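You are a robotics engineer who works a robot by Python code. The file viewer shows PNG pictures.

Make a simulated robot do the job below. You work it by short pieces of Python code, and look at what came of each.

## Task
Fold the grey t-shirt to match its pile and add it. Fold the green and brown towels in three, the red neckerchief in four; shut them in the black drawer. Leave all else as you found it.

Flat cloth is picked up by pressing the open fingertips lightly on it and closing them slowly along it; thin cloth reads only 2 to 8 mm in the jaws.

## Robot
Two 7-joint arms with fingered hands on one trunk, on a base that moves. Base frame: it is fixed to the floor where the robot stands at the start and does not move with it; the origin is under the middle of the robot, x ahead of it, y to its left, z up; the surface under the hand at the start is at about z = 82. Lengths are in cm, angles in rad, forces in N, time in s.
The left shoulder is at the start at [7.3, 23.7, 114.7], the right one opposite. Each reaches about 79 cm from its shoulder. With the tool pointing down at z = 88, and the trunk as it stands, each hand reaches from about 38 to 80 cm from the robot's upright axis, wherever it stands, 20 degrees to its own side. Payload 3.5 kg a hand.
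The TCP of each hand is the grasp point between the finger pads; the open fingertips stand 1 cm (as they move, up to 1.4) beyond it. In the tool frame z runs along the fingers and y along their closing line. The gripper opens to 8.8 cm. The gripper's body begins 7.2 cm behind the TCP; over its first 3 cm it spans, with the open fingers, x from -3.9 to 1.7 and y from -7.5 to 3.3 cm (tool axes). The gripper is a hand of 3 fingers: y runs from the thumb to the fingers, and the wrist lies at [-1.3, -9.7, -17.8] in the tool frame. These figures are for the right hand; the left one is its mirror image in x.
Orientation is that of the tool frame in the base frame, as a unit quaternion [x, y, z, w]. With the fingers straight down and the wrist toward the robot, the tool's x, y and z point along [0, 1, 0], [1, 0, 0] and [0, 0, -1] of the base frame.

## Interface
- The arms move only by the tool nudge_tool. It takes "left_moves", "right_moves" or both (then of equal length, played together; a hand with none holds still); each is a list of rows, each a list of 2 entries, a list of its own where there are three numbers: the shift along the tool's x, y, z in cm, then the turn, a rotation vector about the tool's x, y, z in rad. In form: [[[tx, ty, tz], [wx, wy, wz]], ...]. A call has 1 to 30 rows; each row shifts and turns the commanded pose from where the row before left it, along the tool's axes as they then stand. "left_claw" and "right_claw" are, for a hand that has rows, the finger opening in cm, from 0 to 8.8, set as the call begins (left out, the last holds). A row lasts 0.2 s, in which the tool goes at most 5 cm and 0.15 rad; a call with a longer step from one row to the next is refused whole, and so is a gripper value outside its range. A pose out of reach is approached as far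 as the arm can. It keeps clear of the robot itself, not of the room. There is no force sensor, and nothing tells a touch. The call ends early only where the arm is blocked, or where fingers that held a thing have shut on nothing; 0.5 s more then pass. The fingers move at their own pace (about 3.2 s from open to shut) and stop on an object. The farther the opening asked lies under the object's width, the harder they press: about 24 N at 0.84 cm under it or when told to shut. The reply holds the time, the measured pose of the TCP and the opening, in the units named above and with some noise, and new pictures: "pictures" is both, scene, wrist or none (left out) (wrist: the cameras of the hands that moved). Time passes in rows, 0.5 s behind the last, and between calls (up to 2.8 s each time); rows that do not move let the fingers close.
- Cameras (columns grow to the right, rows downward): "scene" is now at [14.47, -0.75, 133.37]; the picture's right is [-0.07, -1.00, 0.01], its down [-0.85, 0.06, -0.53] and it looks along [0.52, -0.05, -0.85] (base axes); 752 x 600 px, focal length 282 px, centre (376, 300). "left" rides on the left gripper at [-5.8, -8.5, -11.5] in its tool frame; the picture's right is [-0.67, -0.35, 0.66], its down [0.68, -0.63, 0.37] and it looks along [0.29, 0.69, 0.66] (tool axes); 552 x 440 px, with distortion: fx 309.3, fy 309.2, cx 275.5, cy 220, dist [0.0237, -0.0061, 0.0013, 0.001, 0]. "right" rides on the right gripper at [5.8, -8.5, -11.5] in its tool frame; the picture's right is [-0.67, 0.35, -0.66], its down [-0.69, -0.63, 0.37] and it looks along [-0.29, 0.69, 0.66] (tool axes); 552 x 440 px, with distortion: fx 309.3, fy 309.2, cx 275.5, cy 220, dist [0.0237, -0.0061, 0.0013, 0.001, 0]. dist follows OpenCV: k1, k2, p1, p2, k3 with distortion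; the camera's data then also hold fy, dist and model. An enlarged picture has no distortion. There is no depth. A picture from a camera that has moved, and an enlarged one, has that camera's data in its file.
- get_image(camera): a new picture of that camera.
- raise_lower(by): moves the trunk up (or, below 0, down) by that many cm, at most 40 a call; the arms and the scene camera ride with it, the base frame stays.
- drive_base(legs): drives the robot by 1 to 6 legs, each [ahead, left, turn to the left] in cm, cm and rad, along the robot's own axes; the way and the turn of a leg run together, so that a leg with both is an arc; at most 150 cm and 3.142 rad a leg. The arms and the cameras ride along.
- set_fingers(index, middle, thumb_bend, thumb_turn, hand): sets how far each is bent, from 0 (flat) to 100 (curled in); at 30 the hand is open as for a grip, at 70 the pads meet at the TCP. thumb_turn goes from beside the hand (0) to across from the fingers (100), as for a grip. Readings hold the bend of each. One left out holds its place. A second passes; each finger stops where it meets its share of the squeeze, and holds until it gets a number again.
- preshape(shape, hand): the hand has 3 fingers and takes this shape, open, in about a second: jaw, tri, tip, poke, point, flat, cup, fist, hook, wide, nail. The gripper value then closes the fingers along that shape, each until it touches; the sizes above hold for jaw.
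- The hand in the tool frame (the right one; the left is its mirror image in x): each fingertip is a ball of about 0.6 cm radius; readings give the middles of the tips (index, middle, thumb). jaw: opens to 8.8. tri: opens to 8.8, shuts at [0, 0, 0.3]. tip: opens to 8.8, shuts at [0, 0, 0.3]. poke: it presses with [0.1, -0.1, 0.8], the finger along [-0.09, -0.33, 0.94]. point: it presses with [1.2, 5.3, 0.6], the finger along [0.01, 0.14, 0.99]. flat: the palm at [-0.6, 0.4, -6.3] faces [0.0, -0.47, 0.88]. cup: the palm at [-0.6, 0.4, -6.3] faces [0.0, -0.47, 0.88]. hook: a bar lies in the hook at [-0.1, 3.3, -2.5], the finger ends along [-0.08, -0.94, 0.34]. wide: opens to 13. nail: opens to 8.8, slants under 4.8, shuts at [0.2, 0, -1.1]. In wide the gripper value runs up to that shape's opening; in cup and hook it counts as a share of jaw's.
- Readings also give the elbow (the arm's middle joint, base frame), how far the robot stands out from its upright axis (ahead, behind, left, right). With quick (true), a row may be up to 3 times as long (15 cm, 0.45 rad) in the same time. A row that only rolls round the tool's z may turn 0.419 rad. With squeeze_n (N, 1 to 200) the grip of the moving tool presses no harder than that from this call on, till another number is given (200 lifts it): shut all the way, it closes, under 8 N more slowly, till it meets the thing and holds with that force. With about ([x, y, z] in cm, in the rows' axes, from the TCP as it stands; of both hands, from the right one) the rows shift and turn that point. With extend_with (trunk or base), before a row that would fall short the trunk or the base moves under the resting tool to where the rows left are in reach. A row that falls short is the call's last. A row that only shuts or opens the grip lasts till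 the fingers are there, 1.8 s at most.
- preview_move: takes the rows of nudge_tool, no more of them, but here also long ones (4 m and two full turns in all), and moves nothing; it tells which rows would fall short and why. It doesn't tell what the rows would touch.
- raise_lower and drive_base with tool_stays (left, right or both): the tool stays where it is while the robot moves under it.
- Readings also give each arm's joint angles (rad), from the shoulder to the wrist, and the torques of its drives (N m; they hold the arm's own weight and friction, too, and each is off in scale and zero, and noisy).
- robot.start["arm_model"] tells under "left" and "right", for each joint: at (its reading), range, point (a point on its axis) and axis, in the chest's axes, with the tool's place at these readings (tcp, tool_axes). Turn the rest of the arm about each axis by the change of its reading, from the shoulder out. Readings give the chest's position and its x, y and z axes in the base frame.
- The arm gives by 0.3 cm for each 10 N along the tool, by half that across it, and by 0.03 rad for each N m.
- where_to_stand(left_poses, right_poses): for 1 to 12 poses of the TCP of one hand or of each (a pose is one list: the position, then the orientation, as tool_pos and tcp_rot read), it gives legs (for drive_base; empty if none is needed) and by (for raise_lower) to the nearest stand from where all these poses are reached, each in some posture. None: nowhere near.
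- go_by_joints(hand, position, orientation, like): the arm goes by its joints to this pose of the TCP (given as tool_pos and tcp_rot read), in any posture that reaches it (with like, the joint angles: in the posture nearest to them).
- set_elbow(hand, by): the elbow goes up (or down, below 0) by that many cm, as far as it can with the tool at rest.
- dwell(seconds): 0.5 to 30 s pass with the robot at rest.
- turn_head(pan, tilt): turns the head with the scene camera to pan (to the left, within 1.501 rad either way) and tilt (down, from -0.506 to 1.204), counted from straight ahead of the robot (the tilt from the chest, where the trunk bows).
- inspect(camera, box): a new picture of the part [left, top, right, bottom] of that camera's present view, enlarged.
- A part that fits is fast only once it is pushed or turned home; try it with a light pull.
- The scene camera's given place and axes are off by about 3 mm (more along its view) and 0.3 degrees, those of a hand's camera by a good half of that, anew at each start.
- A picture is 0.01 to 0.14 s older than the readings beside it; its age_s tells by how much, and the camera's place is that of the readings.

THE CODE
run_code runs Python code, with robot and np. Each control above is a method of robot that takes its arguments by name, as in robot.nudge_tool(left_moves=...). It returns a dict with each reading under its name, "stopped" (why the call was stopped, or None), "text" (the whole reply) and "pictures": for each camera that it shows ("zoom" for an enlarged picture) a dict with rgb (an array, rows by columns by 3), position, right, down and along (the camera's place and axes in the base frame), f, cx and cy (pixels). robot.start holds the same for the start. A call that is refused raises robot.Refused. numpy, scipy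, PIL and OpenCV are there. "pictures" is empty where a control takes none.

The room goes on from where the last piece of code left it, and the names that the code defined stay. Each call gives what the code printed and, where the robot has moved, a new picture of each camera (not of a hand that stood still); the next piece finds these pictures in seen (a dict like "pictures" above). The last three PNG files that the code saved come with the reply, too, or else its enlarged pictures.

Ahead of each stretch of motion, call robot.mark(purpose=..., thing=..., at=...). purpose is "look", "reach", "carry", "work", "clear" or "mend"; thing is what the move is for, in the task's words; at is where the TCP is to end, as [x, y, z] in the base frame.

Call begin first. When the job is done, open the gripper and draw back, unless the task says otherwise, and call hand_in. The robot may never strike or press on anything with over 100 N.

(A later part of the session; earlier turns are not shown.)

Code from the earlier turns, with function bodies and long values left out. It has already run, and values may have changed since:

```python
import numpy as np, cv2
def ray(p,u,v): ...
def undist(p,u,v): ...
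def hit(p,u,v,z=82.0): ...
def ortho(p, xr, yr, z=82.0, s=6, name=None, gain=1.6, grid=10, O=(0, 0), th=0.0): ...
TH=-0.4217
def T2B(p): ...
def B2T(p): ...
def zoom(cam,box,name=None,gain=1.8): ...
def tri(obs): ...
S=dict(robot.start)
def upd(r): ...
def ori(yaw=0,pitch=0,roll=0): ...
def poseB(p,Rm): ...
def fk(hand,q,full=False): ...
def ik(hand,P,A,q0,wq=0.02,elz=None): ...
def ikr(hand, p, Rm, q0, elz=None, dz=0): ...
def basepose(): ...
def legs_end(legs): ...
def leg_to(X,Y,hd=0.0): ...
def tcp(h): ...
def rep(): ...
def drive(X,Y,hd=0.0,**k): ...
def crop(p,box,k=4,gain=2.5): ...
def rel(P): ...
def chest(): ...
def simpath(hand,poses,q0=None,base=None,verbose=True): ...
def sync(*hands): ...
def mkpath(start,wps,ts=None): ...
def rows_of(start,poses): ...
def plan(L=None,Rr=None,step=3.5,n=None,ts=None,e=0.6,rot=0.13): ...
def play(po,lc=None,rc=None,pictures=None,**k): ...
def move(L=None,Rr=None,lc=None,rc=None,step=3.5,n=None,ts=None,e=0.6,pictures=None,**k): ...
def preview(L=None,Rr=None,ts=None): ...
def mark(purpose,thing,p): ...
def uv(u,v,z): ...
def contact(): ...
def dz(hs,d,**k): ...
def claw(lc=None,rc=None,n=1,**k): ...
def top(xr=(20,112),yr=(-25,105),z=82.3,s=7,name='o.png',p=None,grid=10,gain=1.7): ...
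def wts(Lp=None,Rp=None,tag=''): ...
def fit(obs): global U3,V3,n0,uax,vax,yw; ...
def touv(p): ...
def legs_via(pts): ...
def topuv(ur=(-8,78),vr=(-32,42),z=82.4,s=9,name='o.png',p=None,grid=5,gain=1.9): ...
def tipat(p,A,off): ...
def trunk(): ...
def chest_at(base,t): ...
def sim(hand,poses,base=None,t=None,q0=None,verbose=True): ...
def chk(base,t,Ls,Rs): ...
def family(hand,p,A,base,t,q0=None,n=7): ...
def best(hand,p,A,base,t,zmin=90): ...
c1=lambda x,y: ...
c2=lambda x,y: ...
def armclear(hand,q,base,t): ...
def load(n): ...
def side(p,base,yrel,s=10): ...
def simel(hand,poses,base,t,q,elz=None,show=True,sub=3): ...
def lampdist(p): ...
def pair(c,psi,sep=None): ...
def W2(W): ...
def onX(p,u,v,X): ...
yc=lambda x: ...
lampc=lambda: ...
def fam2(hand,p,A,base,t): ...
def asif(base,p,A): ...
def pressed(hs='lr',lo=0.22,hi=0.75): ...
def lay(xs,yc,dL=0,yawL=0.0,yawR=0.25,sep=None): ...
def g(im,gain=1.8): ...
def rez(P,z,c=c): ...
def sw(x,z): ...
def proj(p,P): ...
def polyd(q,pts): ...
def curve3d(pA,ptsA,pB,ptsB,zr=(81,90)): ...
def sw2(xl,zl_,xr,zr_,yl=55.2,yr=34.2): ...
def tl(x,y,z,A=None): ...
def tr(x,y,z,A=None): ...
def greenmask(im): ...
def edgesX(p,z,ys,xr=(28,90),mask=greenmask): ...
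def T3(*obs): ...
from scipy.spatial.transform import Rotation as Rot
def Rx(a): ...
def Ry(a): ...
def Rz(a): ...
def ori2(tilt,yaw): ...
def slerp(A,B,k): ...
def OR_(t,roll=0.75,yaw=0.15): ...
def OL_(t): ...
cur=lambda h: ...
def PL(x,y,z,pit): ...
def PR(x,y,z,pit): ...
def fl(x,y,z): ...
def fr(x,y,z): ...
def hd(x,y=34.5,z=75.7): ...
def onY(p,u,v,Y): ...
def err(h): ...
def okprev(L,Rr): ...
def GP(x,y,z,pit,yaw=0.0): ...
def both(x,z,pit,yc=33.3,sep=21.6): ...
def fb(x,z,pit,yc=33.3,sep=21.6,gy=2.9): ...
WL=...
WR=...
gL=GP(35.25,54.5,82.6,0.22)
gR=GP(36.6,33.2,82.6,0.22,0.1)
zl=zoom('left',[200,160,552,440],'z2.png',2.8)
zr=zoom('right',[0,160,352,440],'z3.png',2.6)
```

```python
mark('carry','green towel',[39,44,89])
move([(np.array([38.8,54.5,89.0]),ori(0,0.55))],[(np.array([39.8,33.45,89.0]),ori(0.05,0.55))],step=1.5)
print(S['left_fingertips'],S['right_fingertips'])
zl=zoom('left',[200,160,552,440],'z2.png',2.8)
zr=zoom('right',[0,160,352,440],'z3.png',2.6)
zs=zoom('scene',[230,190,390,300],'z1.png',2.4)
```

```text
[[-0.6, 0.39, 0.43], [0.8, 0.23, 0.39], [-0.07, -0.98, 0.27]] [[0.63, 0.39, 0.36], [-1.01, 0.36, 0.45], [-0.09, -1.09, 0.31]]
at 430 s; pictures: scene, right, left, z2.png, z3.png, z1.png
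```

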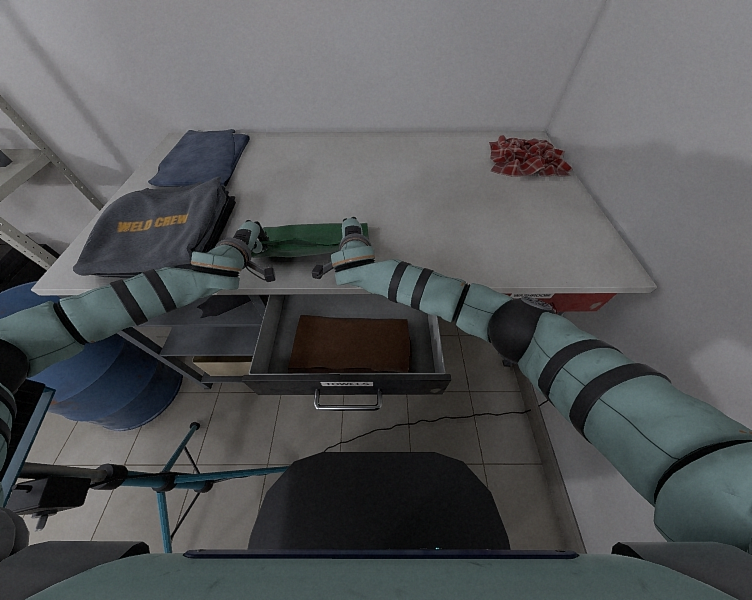

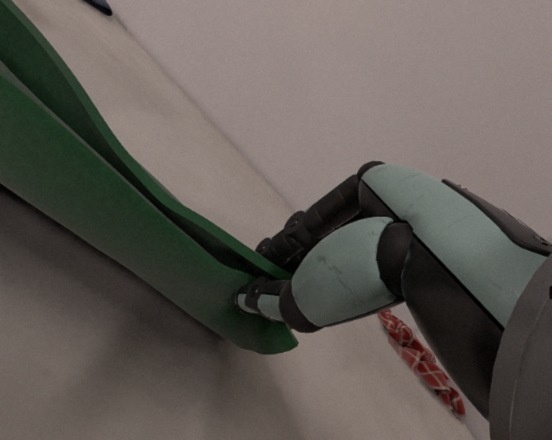

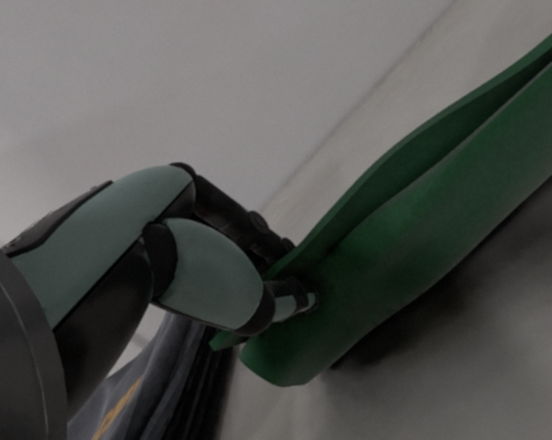

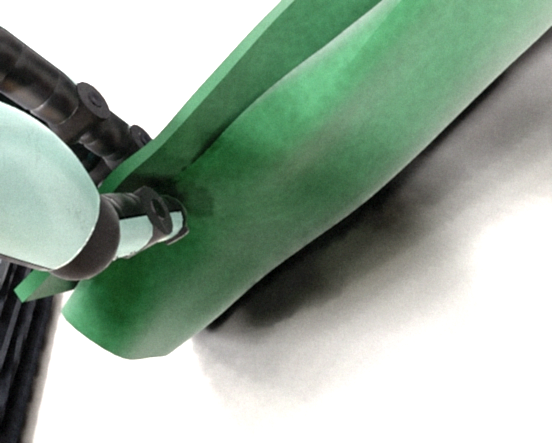

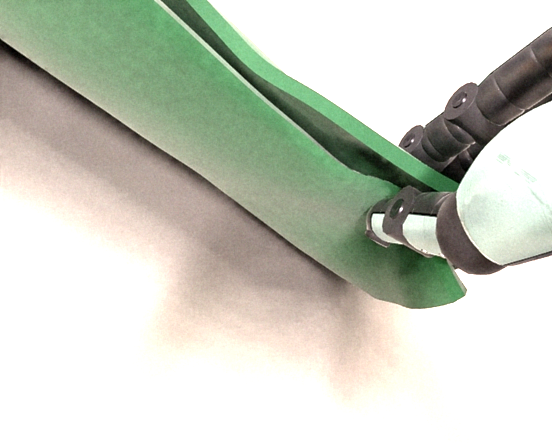

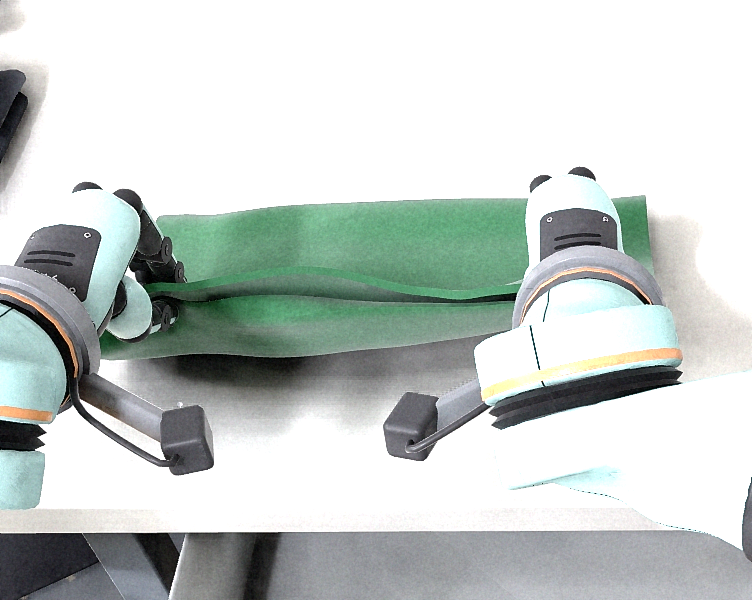

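```python
def b2(x,z,pit,yc=33.2): return both(x,z,pit,yc,21.1)
W=[b2(39.5,96,0.52,43.5),b2(37,101,0.5,41),b2(29,101,0.5,34.5),b2(27.6,96,0.5),b2(28.0,88.8,0.52)]
mark('carry','green towel',[14.3,33.2,77.3])
if okprev([w[0] for w in W],[w[1] for w in W]):
    move([w[0] for w in W],[w[1] for w in W],step=2.3)
    print(S['left_fingertips'],S['right_fingertips'])
    zs=zoom('scene',[230,230,470,400],'z1.png',2.4)
    zr=zoom('right',[0,100,402,440],'z3.png',3.0)
```

```text
[[-0.6, 0.39, 0.43], [0.8, 0.23, 0.39], [-0.07, -0.98, 0.27]] [[0.58, 0.3, 0.45], [-0.91, 0.29, 0.36], [-0.09, -1.09, 0.31]]
at 436 s; pictures: scene, right, left, z1.png, z3.png
```

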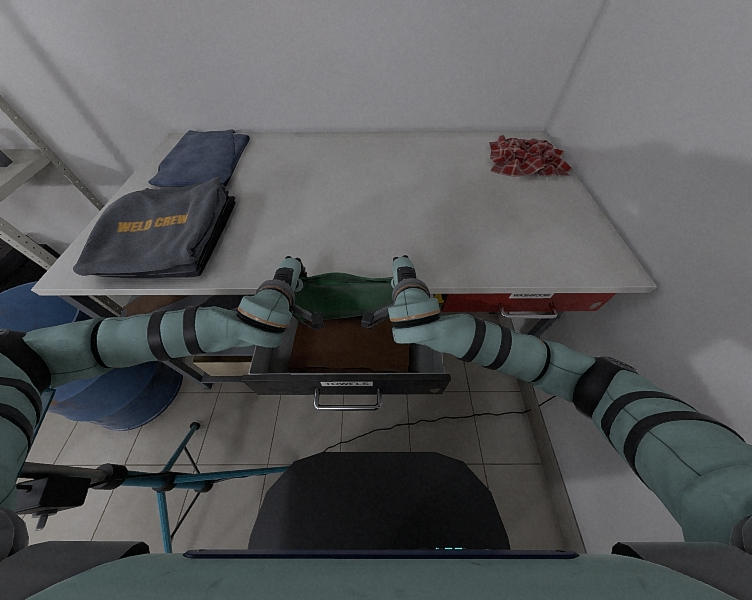

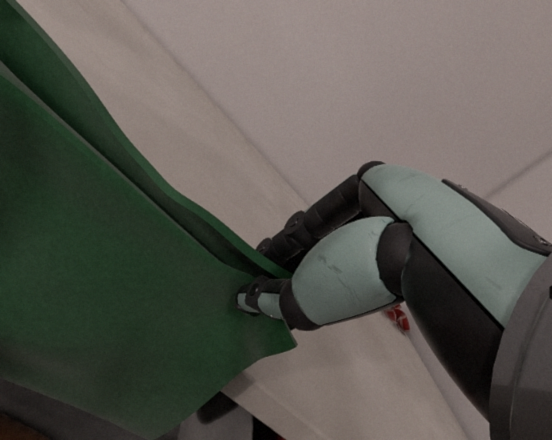

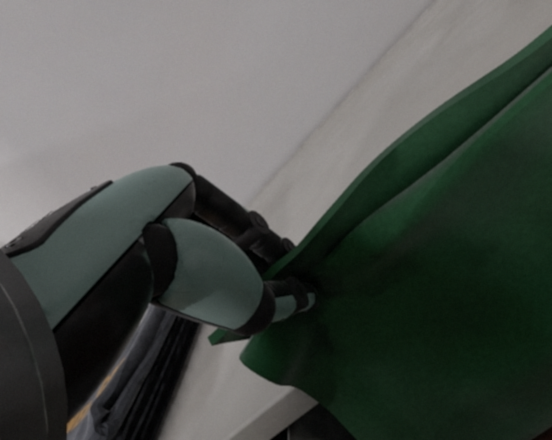

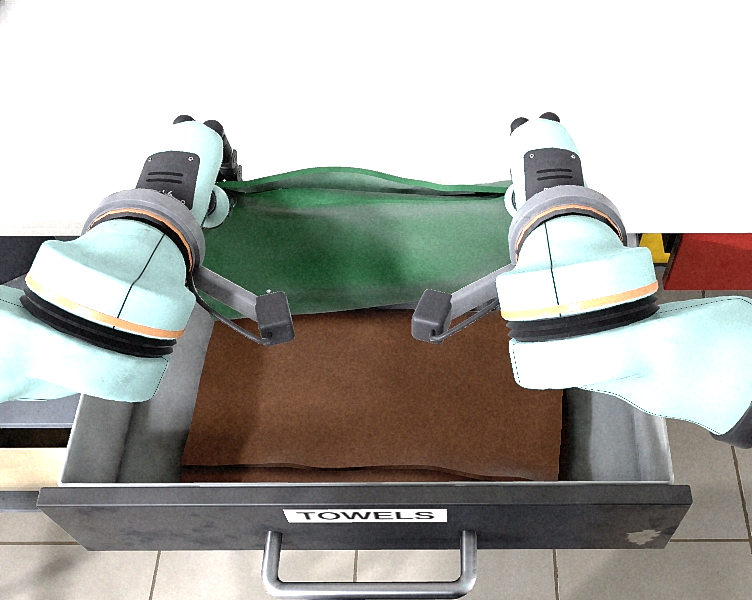

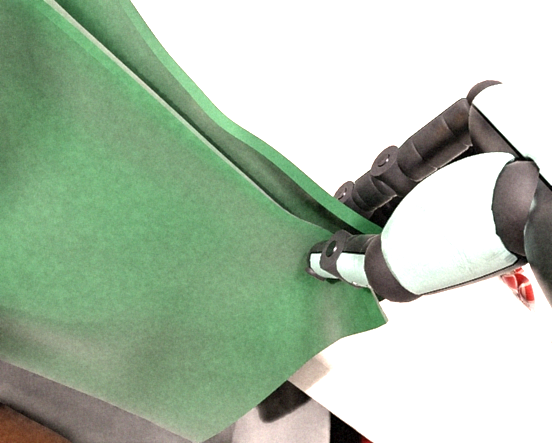

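```python
W=[b2(27.7,87.2,0.55),b2(24.3,85.6,0.6),b2(19.8,82.6,0.55),b2(16.2,79.4,0.38),b2(14.5,77.0,0.15)]
if okprev([w[0] for w in W],[w[1] for w in W]):
    move([w[0] for w in W],[w[1] for w in W],step=1.7)
    contact()
    zs=zoom('scene',[230,250,470,420],'z1.png',2.4)
    zr=zoom('right',[0,100,402,440],'z3.png',3.0)
    zl=zoom('left',[150,100,552,440],'z2.png',3.5)
```

```text
left dz [0.04 0.05 0.1 ] z 77.1 gap 0.0 tips [[-0.52, 0.24, 0.45], [1.02, 0.11, 0.32], [-0.07, -0.98, 0.27]] tq [10.08, 4.4, 4.72, 2.44, -0.29, -0.35, 0.0]
right dz [ 0.07 -0.13  0.05] z 77.05 gap 0.0 tips [[0.64, 0.23, 0.44], [-0.84, 0.26, 0.36], [-0.05, -1.13, 0.35]] tq [9.05, 0.02, 4.31, 3.7, -0.37, -0.2, -0.03]
at 440 s; pictures: scene, right, left, z1.png, z3.png, z2.png
```

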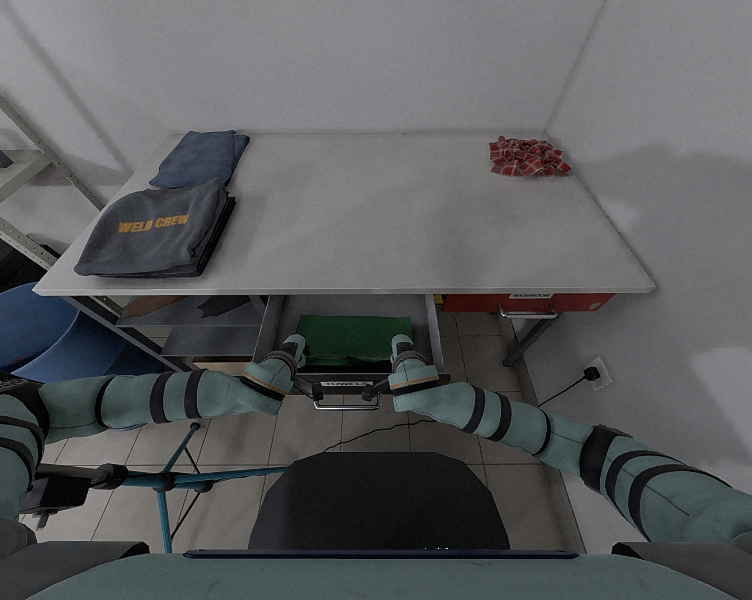

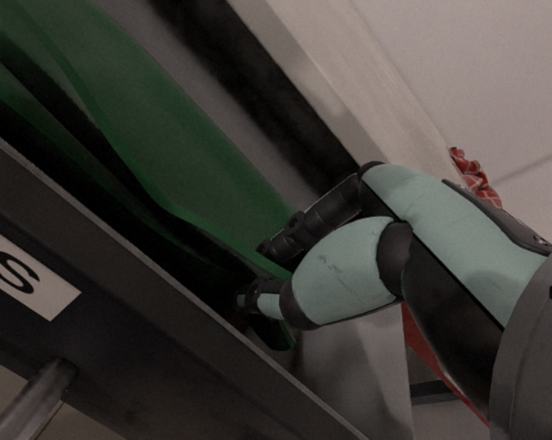

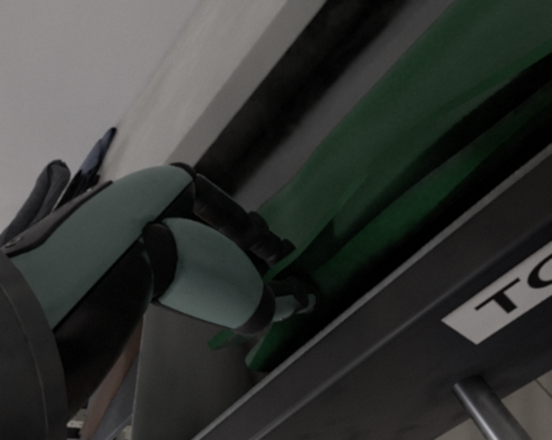

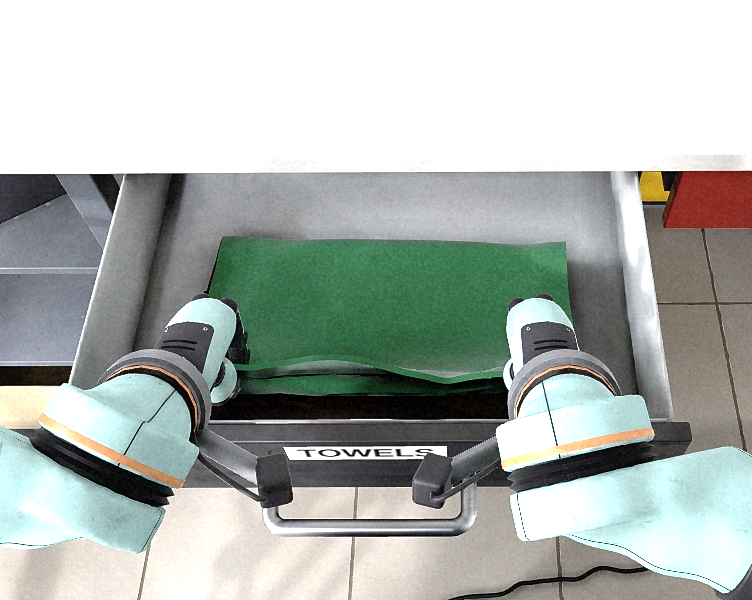

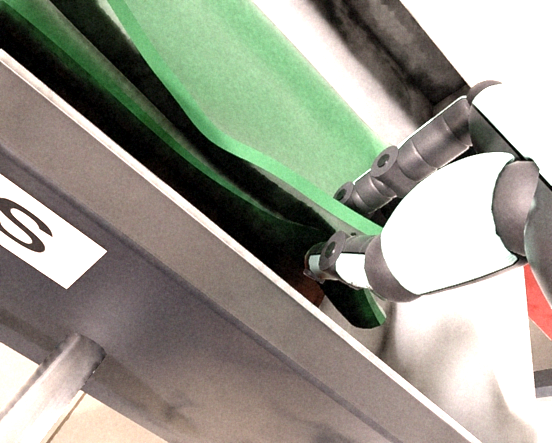

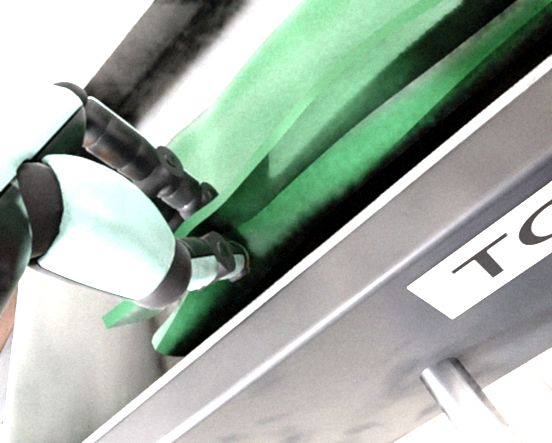

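```python
W=[b2(15.3,77.2,0.1),b2(16.6,77.6,-0.08),fb(20.3,76.0,-0.35,33.2,21.1)]
mark('clear','green towel',[18,33.2,77])
move([w[0] for w in W],[w[1] for w in W],lc=4.6,rc=4.6,n=11)
zs=zoom('scene',[230,250,470,420],'z1.png',2.4)
zr=zoom('right',[0,140,402,440],'z3.png',3.2)
zl=zoom('left',[150,140,552,440],'z2.png',3.8)
```

```text
at 443 s; pictures: scene, right, left, z1.png, z3.png, z2.png
```

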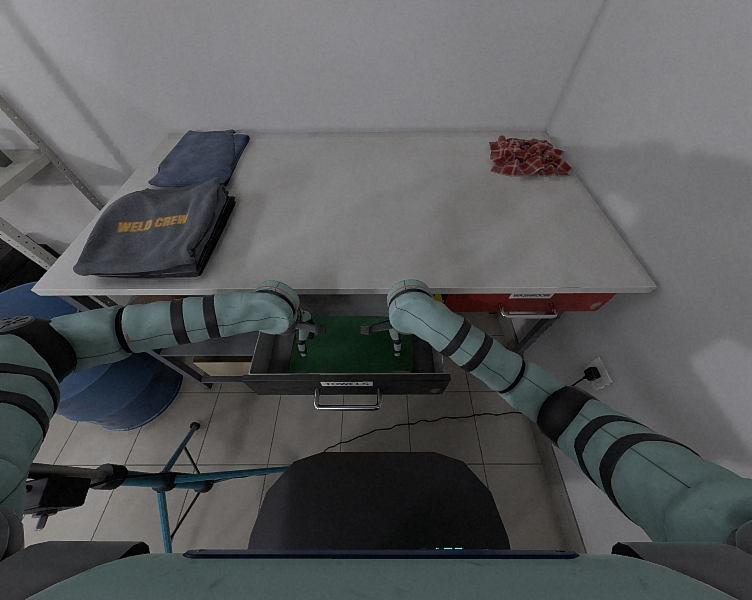

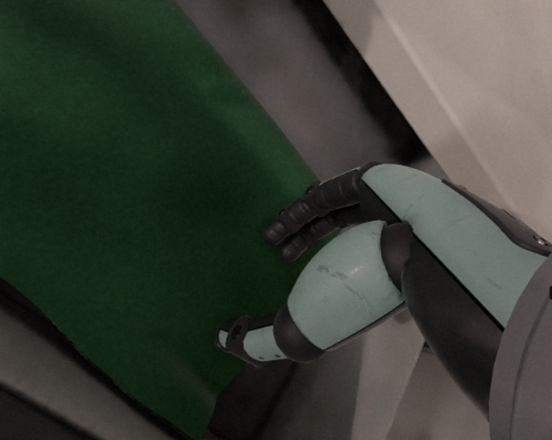

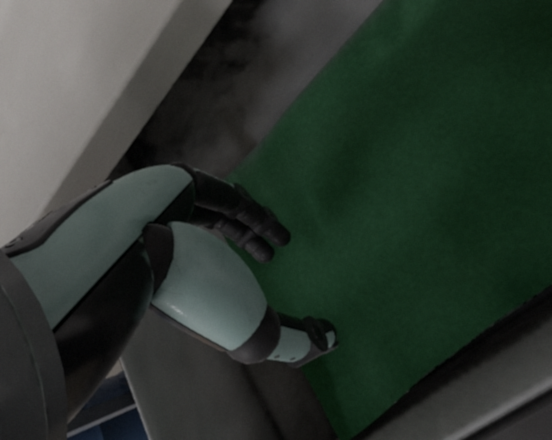

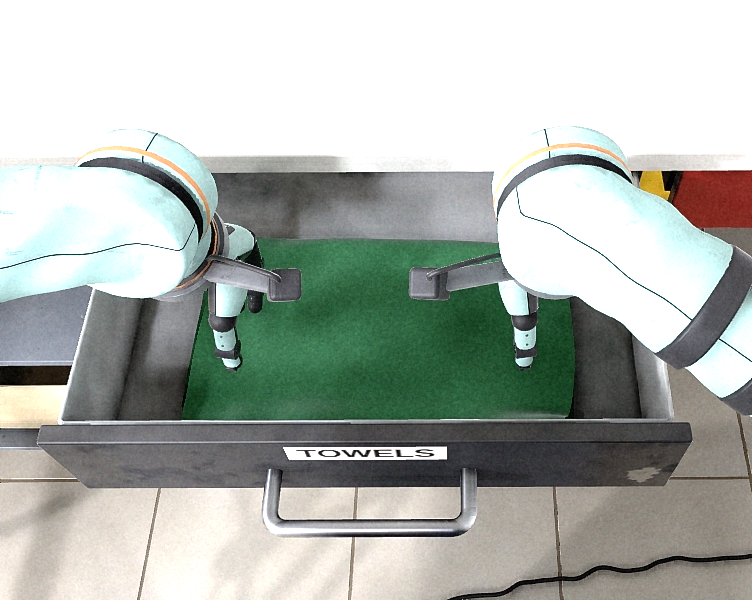

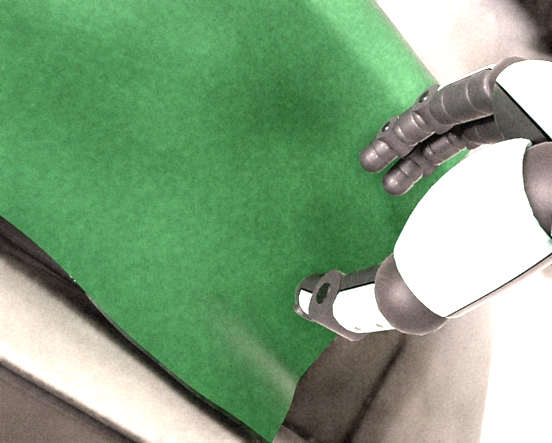

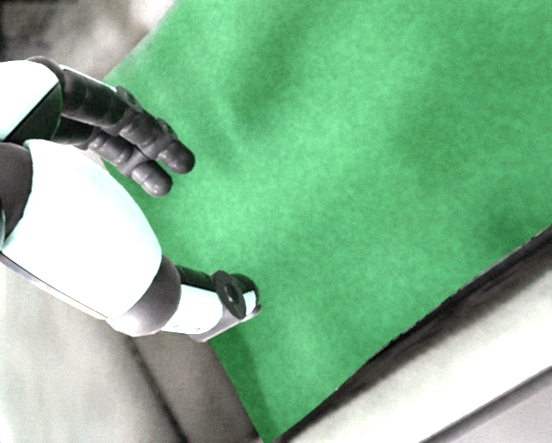

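```python
GN=np.array([81.8,-16.6,82.75]); AN=ori(-0.59,0.02)
q0=[1.55,0.6,-1.85,0.9,1.7,-0.6,0.8]
for b in [(6.5,6,-0.55),(6.5,3,-0.6),(8,4,-0.45),(10.5,2,-0.28)]:
    for t in (3,-3,-8,-13):
        print(b,t,end=' '); sim('left',[(GN,AN)],base=b,t=t,q0=np.array(q0))
r=robot.where_to_stand(left_poses=[list(T2B(GN))+list(Rot.from_matrix(Rz(TH)@AN).as_quat())]); print(r['text'][:400])
```

```text
(6.5, 6, -0.55) 3 l [ 81.8 -16.6  82.8] q [ 1.38  0.3  -1.55  0.2   1.8  -0.58  0.36] err 2.5 0.08 elbow [ 48.   7. 109.] wrist [ 71.  -8. 100.]
(6.5, 6, -0.55) -3 l [ 81.8 -16.6  82.8] q [ 1.6   0.52 -1.7   0.52  1.86 -0.74  0.6 ] err 0.0 0.0 elbow [ 54.   9. 108.] wrist [ 74. -10. 100.]
(6.5, 6, -0.55) -8 l [ 81.8 -16.6  82.8] q [ 1.82  0.75 -1.81  0.92  1.76 -0.78  0.88] err 0.0 0.0 elbow [ 57.  12. 108.] wrist [ 74. -10. 100.]
(6.5, 6, -0.55) -13 l [ 81.8 -16.6  82.8] q [ 2.01  0.9  -1.82  1.13  1.75 -0.88  1.  ] err 0.0 0.0 elbow [ 59.  14. 107.] wrist [ 74. -10. 100.]
(6.5, 3, -0.6) 3 l [ 81.8 -16.6  82.8] q [ 1.35  0.39 -1.54  0.2   1.92 -0.64  0.25] err 0.6 0.02 elbow [ 50.   4. 109.] wrist [ 73. -10. 100.]
(6.5, 3, -0.6) -3 l [ 81.8 -16.6  82.8] q [ 1.64  0.78 -1.84  0.89  1.72 -0.64  0.82] err 0.0 0.0 elbow [ 57.  10. 111.] wrist [ 74. -10. 100.]
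(6.5, 3, -0.6) -8 l [ 81.8 -16.6  82.8] q [ 1.83  0.95 -1.86  1.15  1.66 -0.73  0.99] err 0.0 0.0 elbow [ 59.  12. 110.] wrist [ 74. -10. 100.]
(6.5, 3, -0.6) -13 l [ 81.8 -16.6  82.8] q [ 2.    1.1  -1.83  1.32  1.67 -0.87  1.06] err 0.0 0.0 elbow [ 60.  14. 108.] wrist [ 74. -10. 100.]
(8, 4, -0.45) 3 l [ 81.8 -16.6  82.8] q [ 1.4   0.22 -1.55  0.2   1.77 -0.58  0.35] err 2.5 0.08 elbow [ 48.   7. 109.] wrist [ 71.  -8. 100.]
(8, 4, -0.45) -3 l [ 81.8 -16.6  82.8] q [ 1.63  0.42 -1.7   0.51  1.86 -0.74  0.58] err 0.0 0.0 elbow [ 53.   9. 108.] wrist [ 74. -10. 100.]
(8, 4, -0.45) -8 l [ 81.8 -16.6  82.8] q [ 1.84  0.65 -1.8   0.91  1.76 -0.78  0.88] err 0.0 0.0 elbow [ 57.  12. 108.] wrist [ 74. -10. 100.]
(8, 4, -0.45) -13 l [ 81.8 -16.6  82.8] q [ 2.03  0.79 -1.8   1.12  1.75 -0.88  1.  ] err 0.0 0.0 elbow [ 59.  14. 107.] wrist [ 74. -10. 100.]
(10.5, 2, -0.28) 3 l [ 81.8 -16.6  82.8] q [ 1.44  0.06 -1.54  0.2   1.71 -0.56  0.35] err 3.2 0.1 elbow [ 47.   7. 109.] wrist [ 70.  -8. 100.]
(10.5, 2, -0.28) -3 l [ 81.8 -16.6  82.8] q [ 1.64  0.1  -1.54  0.2   1.88 -0.79  0.36] err 0.2 0.01 elbow [ 50.   6. 106.] wrist [ 74. -10. 100.]
(10.5, 2, -0.28) -8 l [ 81.8 -16.6  82.8] q [ 1.87  0.42 -1.75  0.79  1.79 -0.81  0.81] err 0.0 0.0 elbow [ 56.  12. 107.] wrist [ 74. -10. 100.]
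(10.5, 2, -0.28) -13 l [ 81.8 -16.6  82.8] q [ 2.06  0.57 -1.76  1.03  1.78 -0.9   0.96] err 0.0 0.0 elbow [ 59.  14. 106.] wrist [ 74. -10. 100.]
legs: [[30.0, -37.5, 0.0], [0.0, 0.0, -0.524]]
by: -20.0
at 443 s; pictures: scene
```

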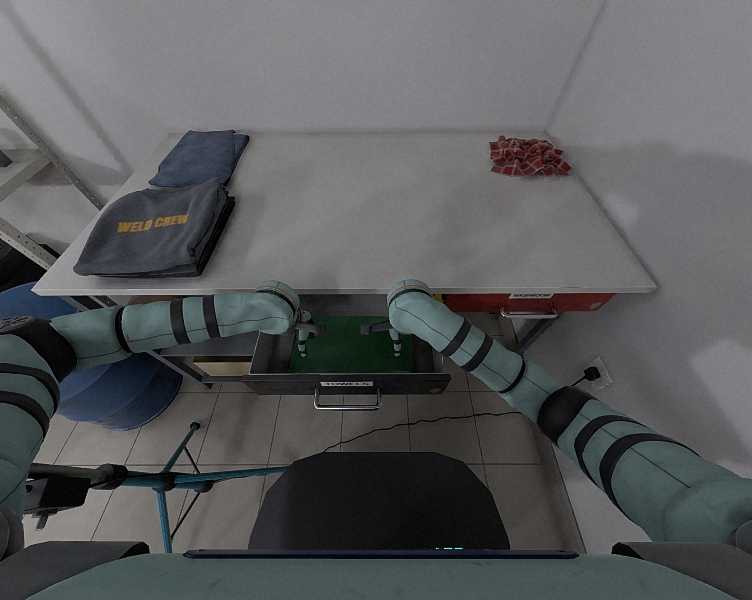

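```python
def PP(x,y,z,pit,yaw=0): return (np.array([x,y,z],float),ori(yaw,pit))
WL=[PP(16,46,81,-0.35),PP(11,49.5,82.5,-0.4),PP(6,51,81,-0.4),PP(5.2,51,77,-0.15),PP(6.2,51,74,0.15)]
WR=[PP(18,22,82,-0.3),PP(20,20,88,-0.15),PP(22,19,92,0),PP(23,18,94,0.1),PP(24,18,95,0.1)]
WP=[PP(12,51,74,0.45),PP(20,51,73.8,0.8),PP(29.3,51,73.5,1.0)]
print(okprev(WL,WR), okprev(WL+WP,None))
sim('left',WL+WP);
```

```text
True True
l [16. 46. 81.] q [ 0.95  1.04 -1.25  2.03  1.27 -1.48  1.72] err 0.0 0.0 elbow [  1.  72. 109.] wrist [ 13.  47. 101.]
l [11.  49.5 82.5] q [ 0.89  1.22 -1.24  2.21  1.3  -1.46  1.73] err 0.0 0.0 elbow [ -3.  76. 111.] wrist [  9.  51. 103.]
l [ 6. 51. 81.] q [ 0.77  1.3  -1.27  2.34  1.15 -1.43  1.79] err 0.0 0.0 elbow [ -6.  77. 111.] wrist [  4.  52. 101.]
l [ 5.2 51.  77. ] q [ 0.54  1.25 -1.3   2.36  0.59 -1.4   1.95] err 0.0 0.0 elbow [ -9.  78. 107.] wrist [-2. 52. 96.]
l [ 6.2 51.  74. ] q [ 0.37  1.16 -1.35  2.25  0.02 -1.37  2.13] err 0.0 0.0 elbow [-12.  77. 104.] wrist [-6. 52. 90.]
l [12. 51. 74.] q [ 0.37  1.06 -1.36  2.07 -0.34 -1.36  2.3 ] err 0.0 0.0 elbow [-12.  75. 101.] wrist [-4. 52. 86.]
l [20.  51.  73.8] q [ 0.44  0.89 -1.37  1.7  -0.7  -1.4   2.6 ] err 0.0 0.0 elbow [-9. 72. 98.] wrist [ 0. 52. 79.]
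l [29.3 51.  73.5] q [ 0.58  0.69 -1.37  1.24 -0.87 -1.38  2.85] err 0.0 0.0 elbow [-5. 66. 96.] wrist [ 9. 52. 75.]
at 443 s; pictures: scene
```

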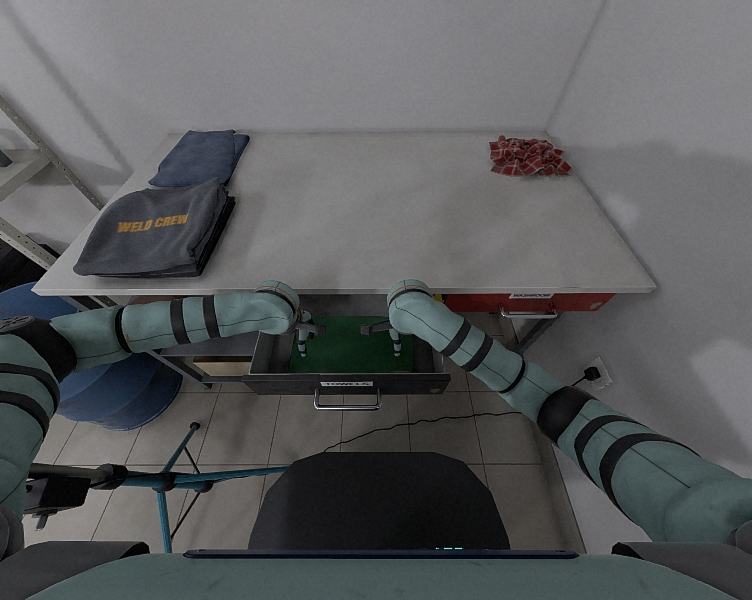

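```python
WR=[PP(16,20,81,-0.35),PP(11,16.5,82.5,-0.4),PP(6,15,81,-0.45),PP(5.2,14.5,77,-0.25,0.2),PP(6.2,14.5,74,0.05,0.3)]
WP=[PP(12,14.5,74,0.35,0.3),PP(20,14.5,73.8,0.75,0.15),PP(29.3,14.5,73.5,1.0)]
WL=[PP(18,44,82,-0.3),PP(21,43,88,-0.15),PP(24,42,92,0),PP(26,42,94,0.1),PP(28,42,95,0.1)]
print(okprev(WL,WR), okprev(None,WR+WP))
sim('right',WR+WP); sim('left',WL);
```

```text
True True
r [16. 20. 81.] q [ 0.58  0.35 -0.71  1.88  1.15 -2.21  1.72] err 0.0 0.0 elbow [-3. -4. 93.] wrist [ 13.  19. 101.]
r [11.  16.5 82.5] q [ 0.5   0.47 -0.7   2.1   1.35 -2.39  1.89] err 0.0 0.0 elbow [-5. -8. 93.] wrist [  9.  15. 103.]
r [ 6. 15. 81.] q [ 0.38  0.53 -0.73  2.22  1.36 -2.4   1.94] err 0.0 0.0 elbow [ -9. -10.  92.] wrist [  5.  14. 101.]
r [ 5.2 14.5 77. ] q [ 0.32  0.69 -0.92  2.25  0.84 -1.86  1.57] err 0.0 0.0 elbow [-11. -14.  94.] wrist [ 1. 12. 97.]
r [ 6.2 14.5 74. ] q [ 0.27  0.8  -1.1   2.21  0.25 -1.37  1.5 ] err 0.0 0.0 elbow [-13. -17.  95.] wrist [-4. 10. 91.]
r [12.  14.5 74. ] q [ 0.27  0.8  -1.11  2.05 -0.22 -1.06  1.63] err 0.0 0.0 elbow [-13. -16.  95.] wrist [-2.  9. 87.]
r [20.  14.5 73.8] q [ 0.32  0.63 -1.14  1.69 -0.84 -1.1   2.18] err 0.0 0.0 elbow [-12. -12.  93.] wrist [ 1. 10. 80.]
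r [29.3 14.5 73.5] q [ 0.49  0.38 -1.12  1.16 -1.07 -1.25  2.58] err 0.0 0.0 elbow [-6. -5. 91.] wrist [ 9. 13. 75.]
l [18. 44. 82.] q [ 0.99  0.98 -1.24  2.    1.25 -1.52  1.76] err 0.0 0.0 elbow [  2.  71. 108.] wrist [ 14.  45. 102.]
l [21. 43. 88.] q [ 1.07  1.01 -1.19  2.07  1.24 -1.6   1.84] err 0.0 0.0 elbow [  3.  71. 111.] wrist [ 14.  44. 107.]
l [24. 42. 92.] q [ 1.13  1.   -1.16  2.09  1.17 -1.64  1.88] err 0.0 0.0 elbow [  4.  70. 112.] wrist [ 14.  43. 110.]
l [26. 42. 94.] q [ 1.14  1.   -1.14  2.09  1.09 -1.63  1.88] err 0.0 0.0 elbow [  4.  70. 112.] wrist [ 15.  43. 111.]
l [28. 42. 95.] q [ 1.17  0.99 -1.12  2.02  1.12 -1.6   1.82] err 0.0 0.0 elbow [  5.  69. 113.] wrist [ 17.  43. 112.]
at 443 s; pictures: scene
```

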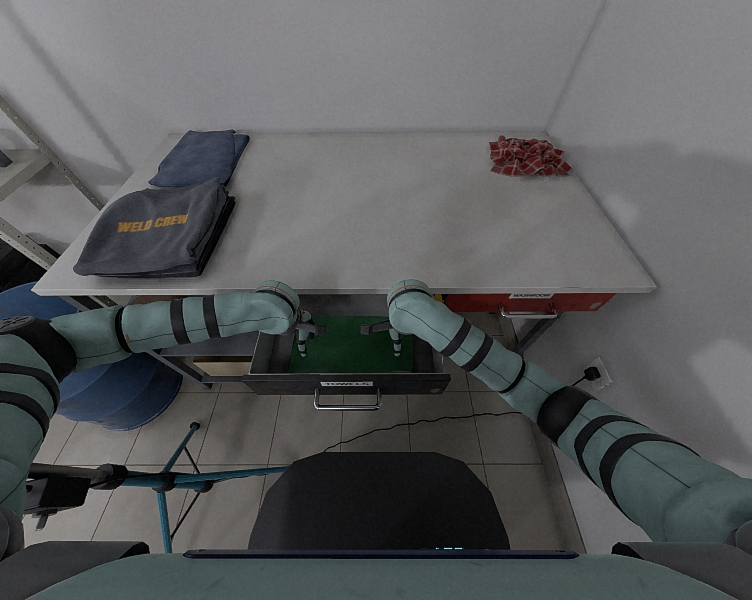

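```python
WR=[PP(16,20,81,-0.35),PP(11,16.5,82.7,-0.4),PP(5.7,15.2,81.2,-0.45),PP(4.7,15,77,-0.25,0.2),PP(5.8,15,74,0.05,0.3)]
WP=[PP(12,15,74,0.35,0.3),PP(20,15,73.8,0.75,0.15),PP(28.8,15,73.5,1.0)]
mark('reach','black drawer',[6,15,74])
if okprev(WL,WR):
    move(WL,WR,lc=4.0,rc=0.8,step=2.5)
    zs0=zoom('scene',[230,250,470,420],'z2.png',2.4)
    mark('work','black drawer',[30,15,73.5])
    move(None,WP,step=1.8)
    print(err('right').round(2)); rep()
    zs=zoom('scene',[230,250,470,420],'z1.png',2.4)
```

```text
[-0.07 -0.11  0.07]
t 452.1 base [-2.4293e+01  2.6838e+01 -1.0000e-03] stopped None trunk [-25.2, 20.3]
left [28.06 42.02 94.99] y [1.  0.  0.1] z [ 0.1 -0.  -1. ] gap 3.97 elbow [  5.  70. 113.] q [1.176, 0.991, -1.107, 2.032, 1.133, -1.616, 1.827]
right [28.73 14.89 73.57] y [0.54 0.   0.84] z [ 0.84 -0.   -0.54] gap 0.9 elbow [-11.  -3.  89.] q [0.335, 0.288, -0.833, 1.213, -1.388, -1.03, 2.456]
at 452 s; pictures: scene, right, left, z2.png, z1.png
```

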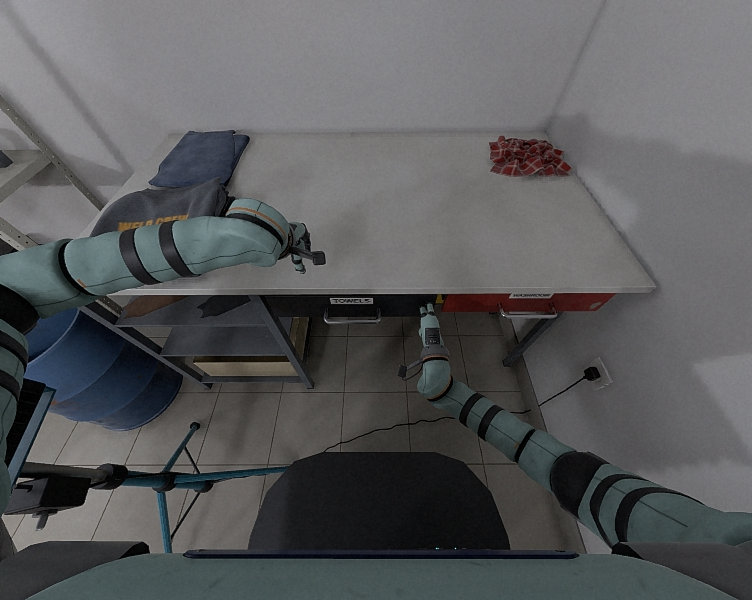

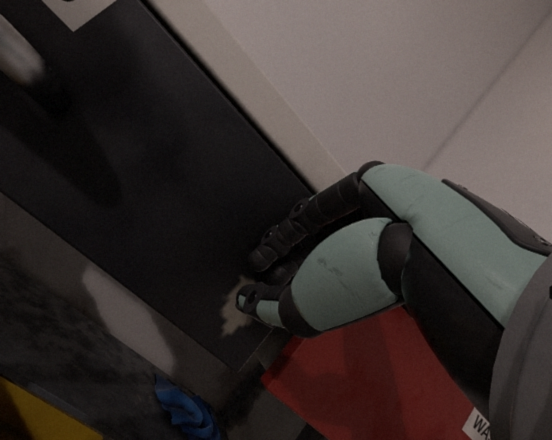

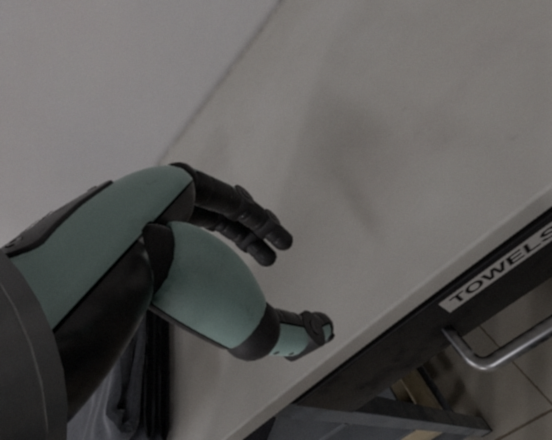

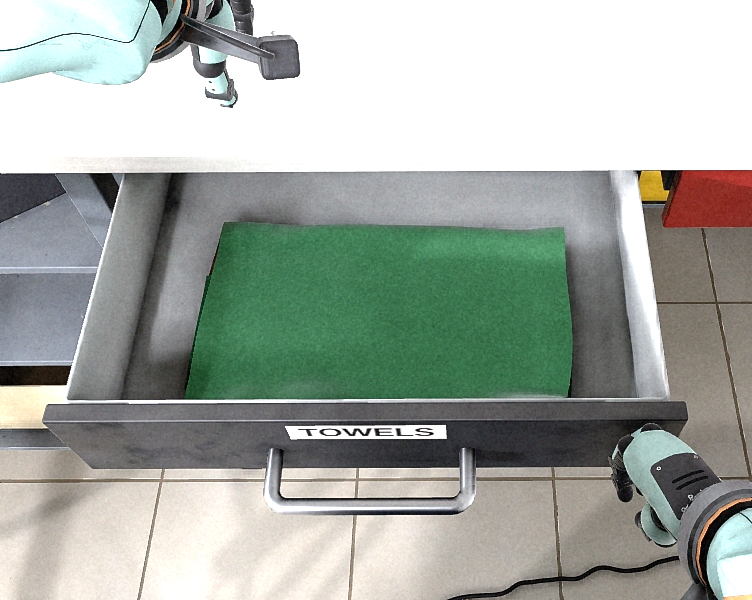

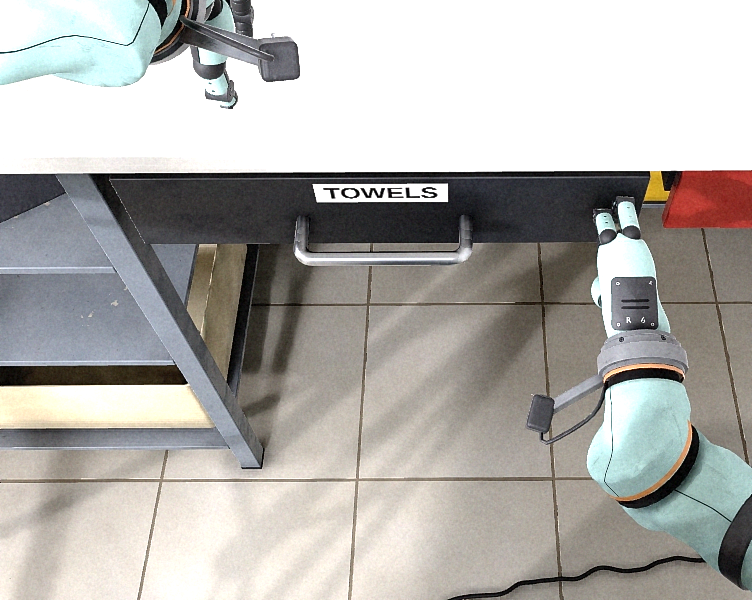

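```python
for x in (29.9,30.4,30.9):
    move(None,[PP(x,15,73.5,1.0)],step=0.6)
    e=err('right'); print(x,e.round(2),S['right_fingertips'])
    if e[0]<-0.25: break
zs=zoom('scene',[380,280,480,340],'z1.png',2.6)
```

```text
29.9 [-0.06 -0.12  0.05] [[0.52, 1.07, 0.25], [-0.88, 1.14, 0.28], [0.03, -1.1, 0.22]]
30.4 [-0.08 -0.1   0.09] [[0.52, 1.07, 0.25], [-0.96, 0.89, 0.31], [0.03, -1.1, 0.22]]
30.9 [-0.42 -0.04  0.21] [[0.42, 0.83, 0.35], [-0.88, 0.72, 0.2], [0.03, -1.1, 0.22]]
at 454 s; pictures: scene, right, z1.png
```

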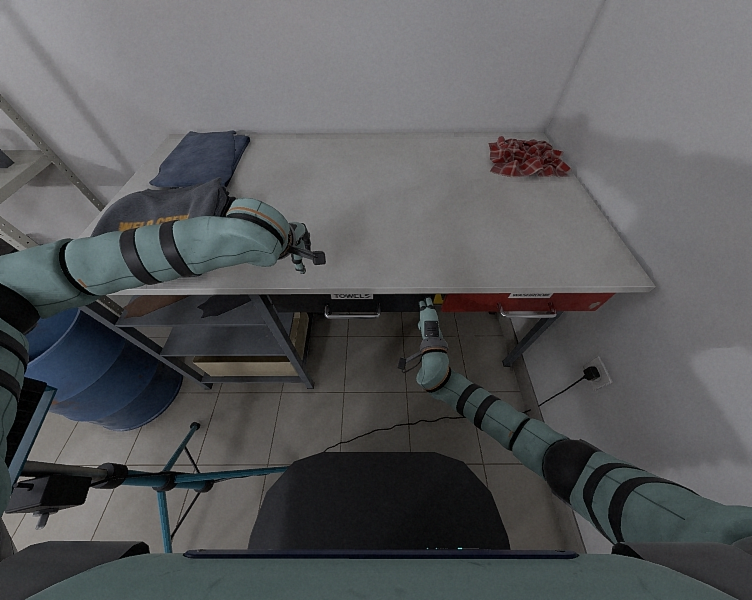

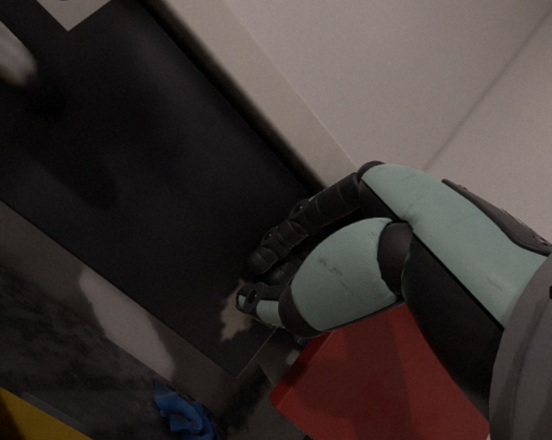

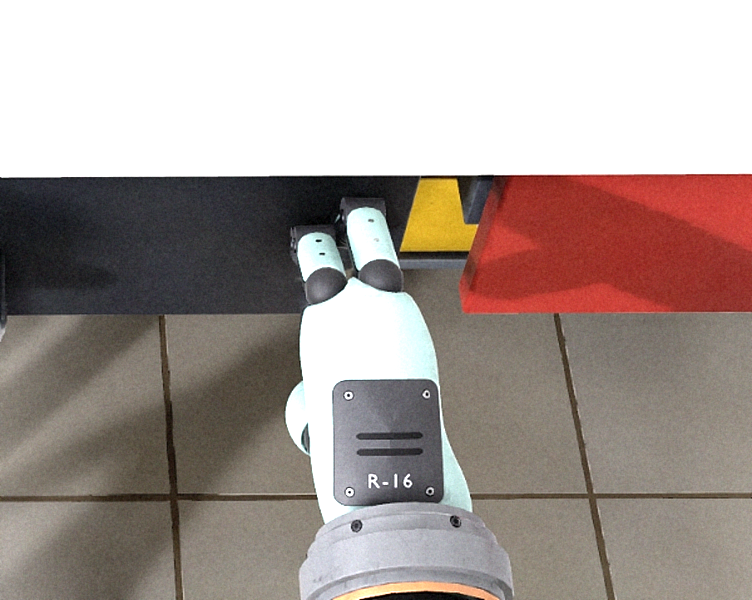

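```python
for b in [(5,10,-0.5),(5,12,-0.55),(5.5,8,-0.45),(4,14,-0.6)]:
    for t in (-8,-12):
        print(b,t,end=' '); sim('left',[(GN,AN)],base=b,t=t,q0=np.array(q0))
def relw(b,a,l,z): return np.array([b[0]+a*np.cos(b[2])-l*np.sin(b[2]),b[1]+a*np.sin(b[2])+l*np.cos(b[2]),z])
b=(5,10,-0.5)
for a,l,z,pt in [(46,-5,96,0.3),(50,-12,95,0.2),(45,-15,100,0.5)]:
    sim('right',[(relw(b,a,l,z),ori(b[2],pt))],base=b,t=-9,q0=np.array([0.6,0.25,-0.6,2.1,0.7,-2.2,1.8]))
```

```text
(5, 10, -0.5) -8 l [ 81.8 -16.6  82.8] q [ 1.75  0.31 -1.53  0.2   1.9  -0.89  0.44] err 0.5 0.02 elbow [ 50.   7. 103.] wrist [ 73.  -9. 100.]
(5, 10, -0.5) -12 l [ 81.8 -16.6  82.8] q [ 1.91  0.54 -1.68  0.59  1.91 -0.94  0.7 ] err 0.0 0.0 elbow [ 55.  11. 103.] wrist [ 74. -10. 100.]
(5, 12, -0.55) -8 l [ 81.8 -16.6  82.8] q [ 1.74  0.34 -1.53  0.2   1.89 -0.89  0.47] err 0.5 0.02 elbow [ 51.   8. 103.] wrist [ 73.  -9. 100.]
(5, 12, -0.55) -12 l [ 81.8 -16.6  82.8] q [ 1.91  0.57 -1.69  0.59  1.9  -0.95  0.73] err 0.0 0.0 elbow [ 55.  11. 103.] wrist [ 74. -10. 100.]
(5.5, 8, -0.45) -8 l [ 81.8 -16.6  82.8] q [ 1.76  0.28 -1.53  0.2   1.92 -0.9   0.42] err 0.3 0.01 elbow [ 50.   7. 103.] wrist [ 74. -10. 100.]
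(5.5, 8, -0.45) -12 l [ 81.8 -16.6  82.8] q [ 1.93  0.53 -1.69  0.64  1.9  -0.93  0.72] err 0.0 0.0 elbow [ 55.  11. 104.] wrist [ 74. -10. 100.]
(4, 14, -0.6) -8 l [ 81.8 -16.6  82.8] q [ 1.73  0.38 -1.52  0.2   1.87 -0.87  0.48] err 1.0 0.04 elbow [ 50.   9. 103.] wrist [ 73.  -9. 100.]
(4, 14, -0.6) -12 l [ 81.8 -16.6  82.8] q [ 1.88  0.53 -1.64  0.42  1.94 -0.98  0.63] err 0.0 0.0 elbow [ 54.  10. 102.] wrist [ 74. -10. 100.]
r [ 43.  -16.4  96. ] q [ 0.91 -0.38 -0.3   2.36  0.56 -2.84  1.29] err 0.0 0.0 elbow [ 23. -10.  82.] wrist [ 30. -11. 110.]
r [ 43.1 -24.5  95. ] q [ 1.01 -0.36  0.09  2.32  0.7  -2.84  1.07] err 0.0 0.0 elbow [ 25. -12.  84.] wrist [ 31. -19. 111.]
r [ 37.3 -24.7 100. ] q [ 1.1  -0.38  0.04  2.49  0.55 -2.84  0.94] err 2.7 0.11 elbow [ 27. -11.  85.] wrist [ 26. -17. 113.]
at 454 s; pictures: none, as the robot has not moved
```

```python
WR=[PP(25,14,75,0.9),PP(22,11,84,0.55),PP(29,6,94,0.35,-0.2),PP(42,2.5,99,0.25,-0.5)]
WL=[PP(28,44,101,0.1)]
mark('reach','red neckerchief',GN)
if okprev(WL,WR):
    move(WL,WR,rc=3.8,step=3.5); rep()
    drive(8,11,0.0); sync(); rep()
    r=robot.raise_lower(by=-8); upd(r); sync(); rep()
    zr=zoom('right',[60,60,452,372],'z3.png',2.2)
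```

```text
t 459.1 base [-2.4293e+01  2.6838e+01 -1.0000e-03] stopped None trunk [-25.2, 20.3]
left [ 28.02  43.98 101.02] y [1.   0.01 0.1 ] z [ 0.1 -0.  -1. ] gap 3.97 elbow [  4.  71. 117.] q [1.279, 1.107, -1.054, 2.08, 1.318, -1.644, 1.789]
right [42.04  2.41 98.98] y [ 0.85 -0.46  0.24] z [ 0.21 -0.12 -0.97] gap 3.88 elbow [  6.  -2. 100.] q [0.934, 0.318, -0.152, 1.45, 0.424, -1.866, 1.325]
t 461.9 base [7.9190e+00 1.0907e+01 2.0000e-03] stopped None trunk [-25.2, 20.3]
left [ 60.68  28.13 100.93] y [1.   0.01 0.1 ] z [ 0.1 -0.  -1. ] gap 3.97 elbow [ 37.  55. 117.] q [1.279, 1.105, -1.054, 2.079, 1.318, -1.644, 1.789]
right [ 74.78 -13.42  98.9 ] y [ 0.85 -0.46  0.24] z [ 0.21 -0.12 -0.97] gap 3.88 elbow [ 38. -17. 100.] q [0.934, 0.318, -0.152, 1.447, 0.424, -1.864, 1.325]
t 463.4 base [7.9190e+00 1.0907e+01 2.0000e-03] stopped None trunk [-17.2, 28.3]
left [60.45 28.21 93.17] y [0.99 0.01 0.1 ] z [ 0.1  -0.   -0.99] gap 3.97 elbow [ 39.  56. 107.] q [1.311, 1.161, -0.953, 2.21, 1.377, -1.772, 1.876]
right [ 74.53 -13.29  91.23] y [ 0.85 -0.46  0.25] z [ 0.22 -0.12 -0.97] gap 3.88 elbow [39. -6. 89.] q [1.005, -0.084, 0.318, 1.627, -0.038, -1.78, 0.845]
at 463 s; pictures: scene, right, left, z3.png
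```

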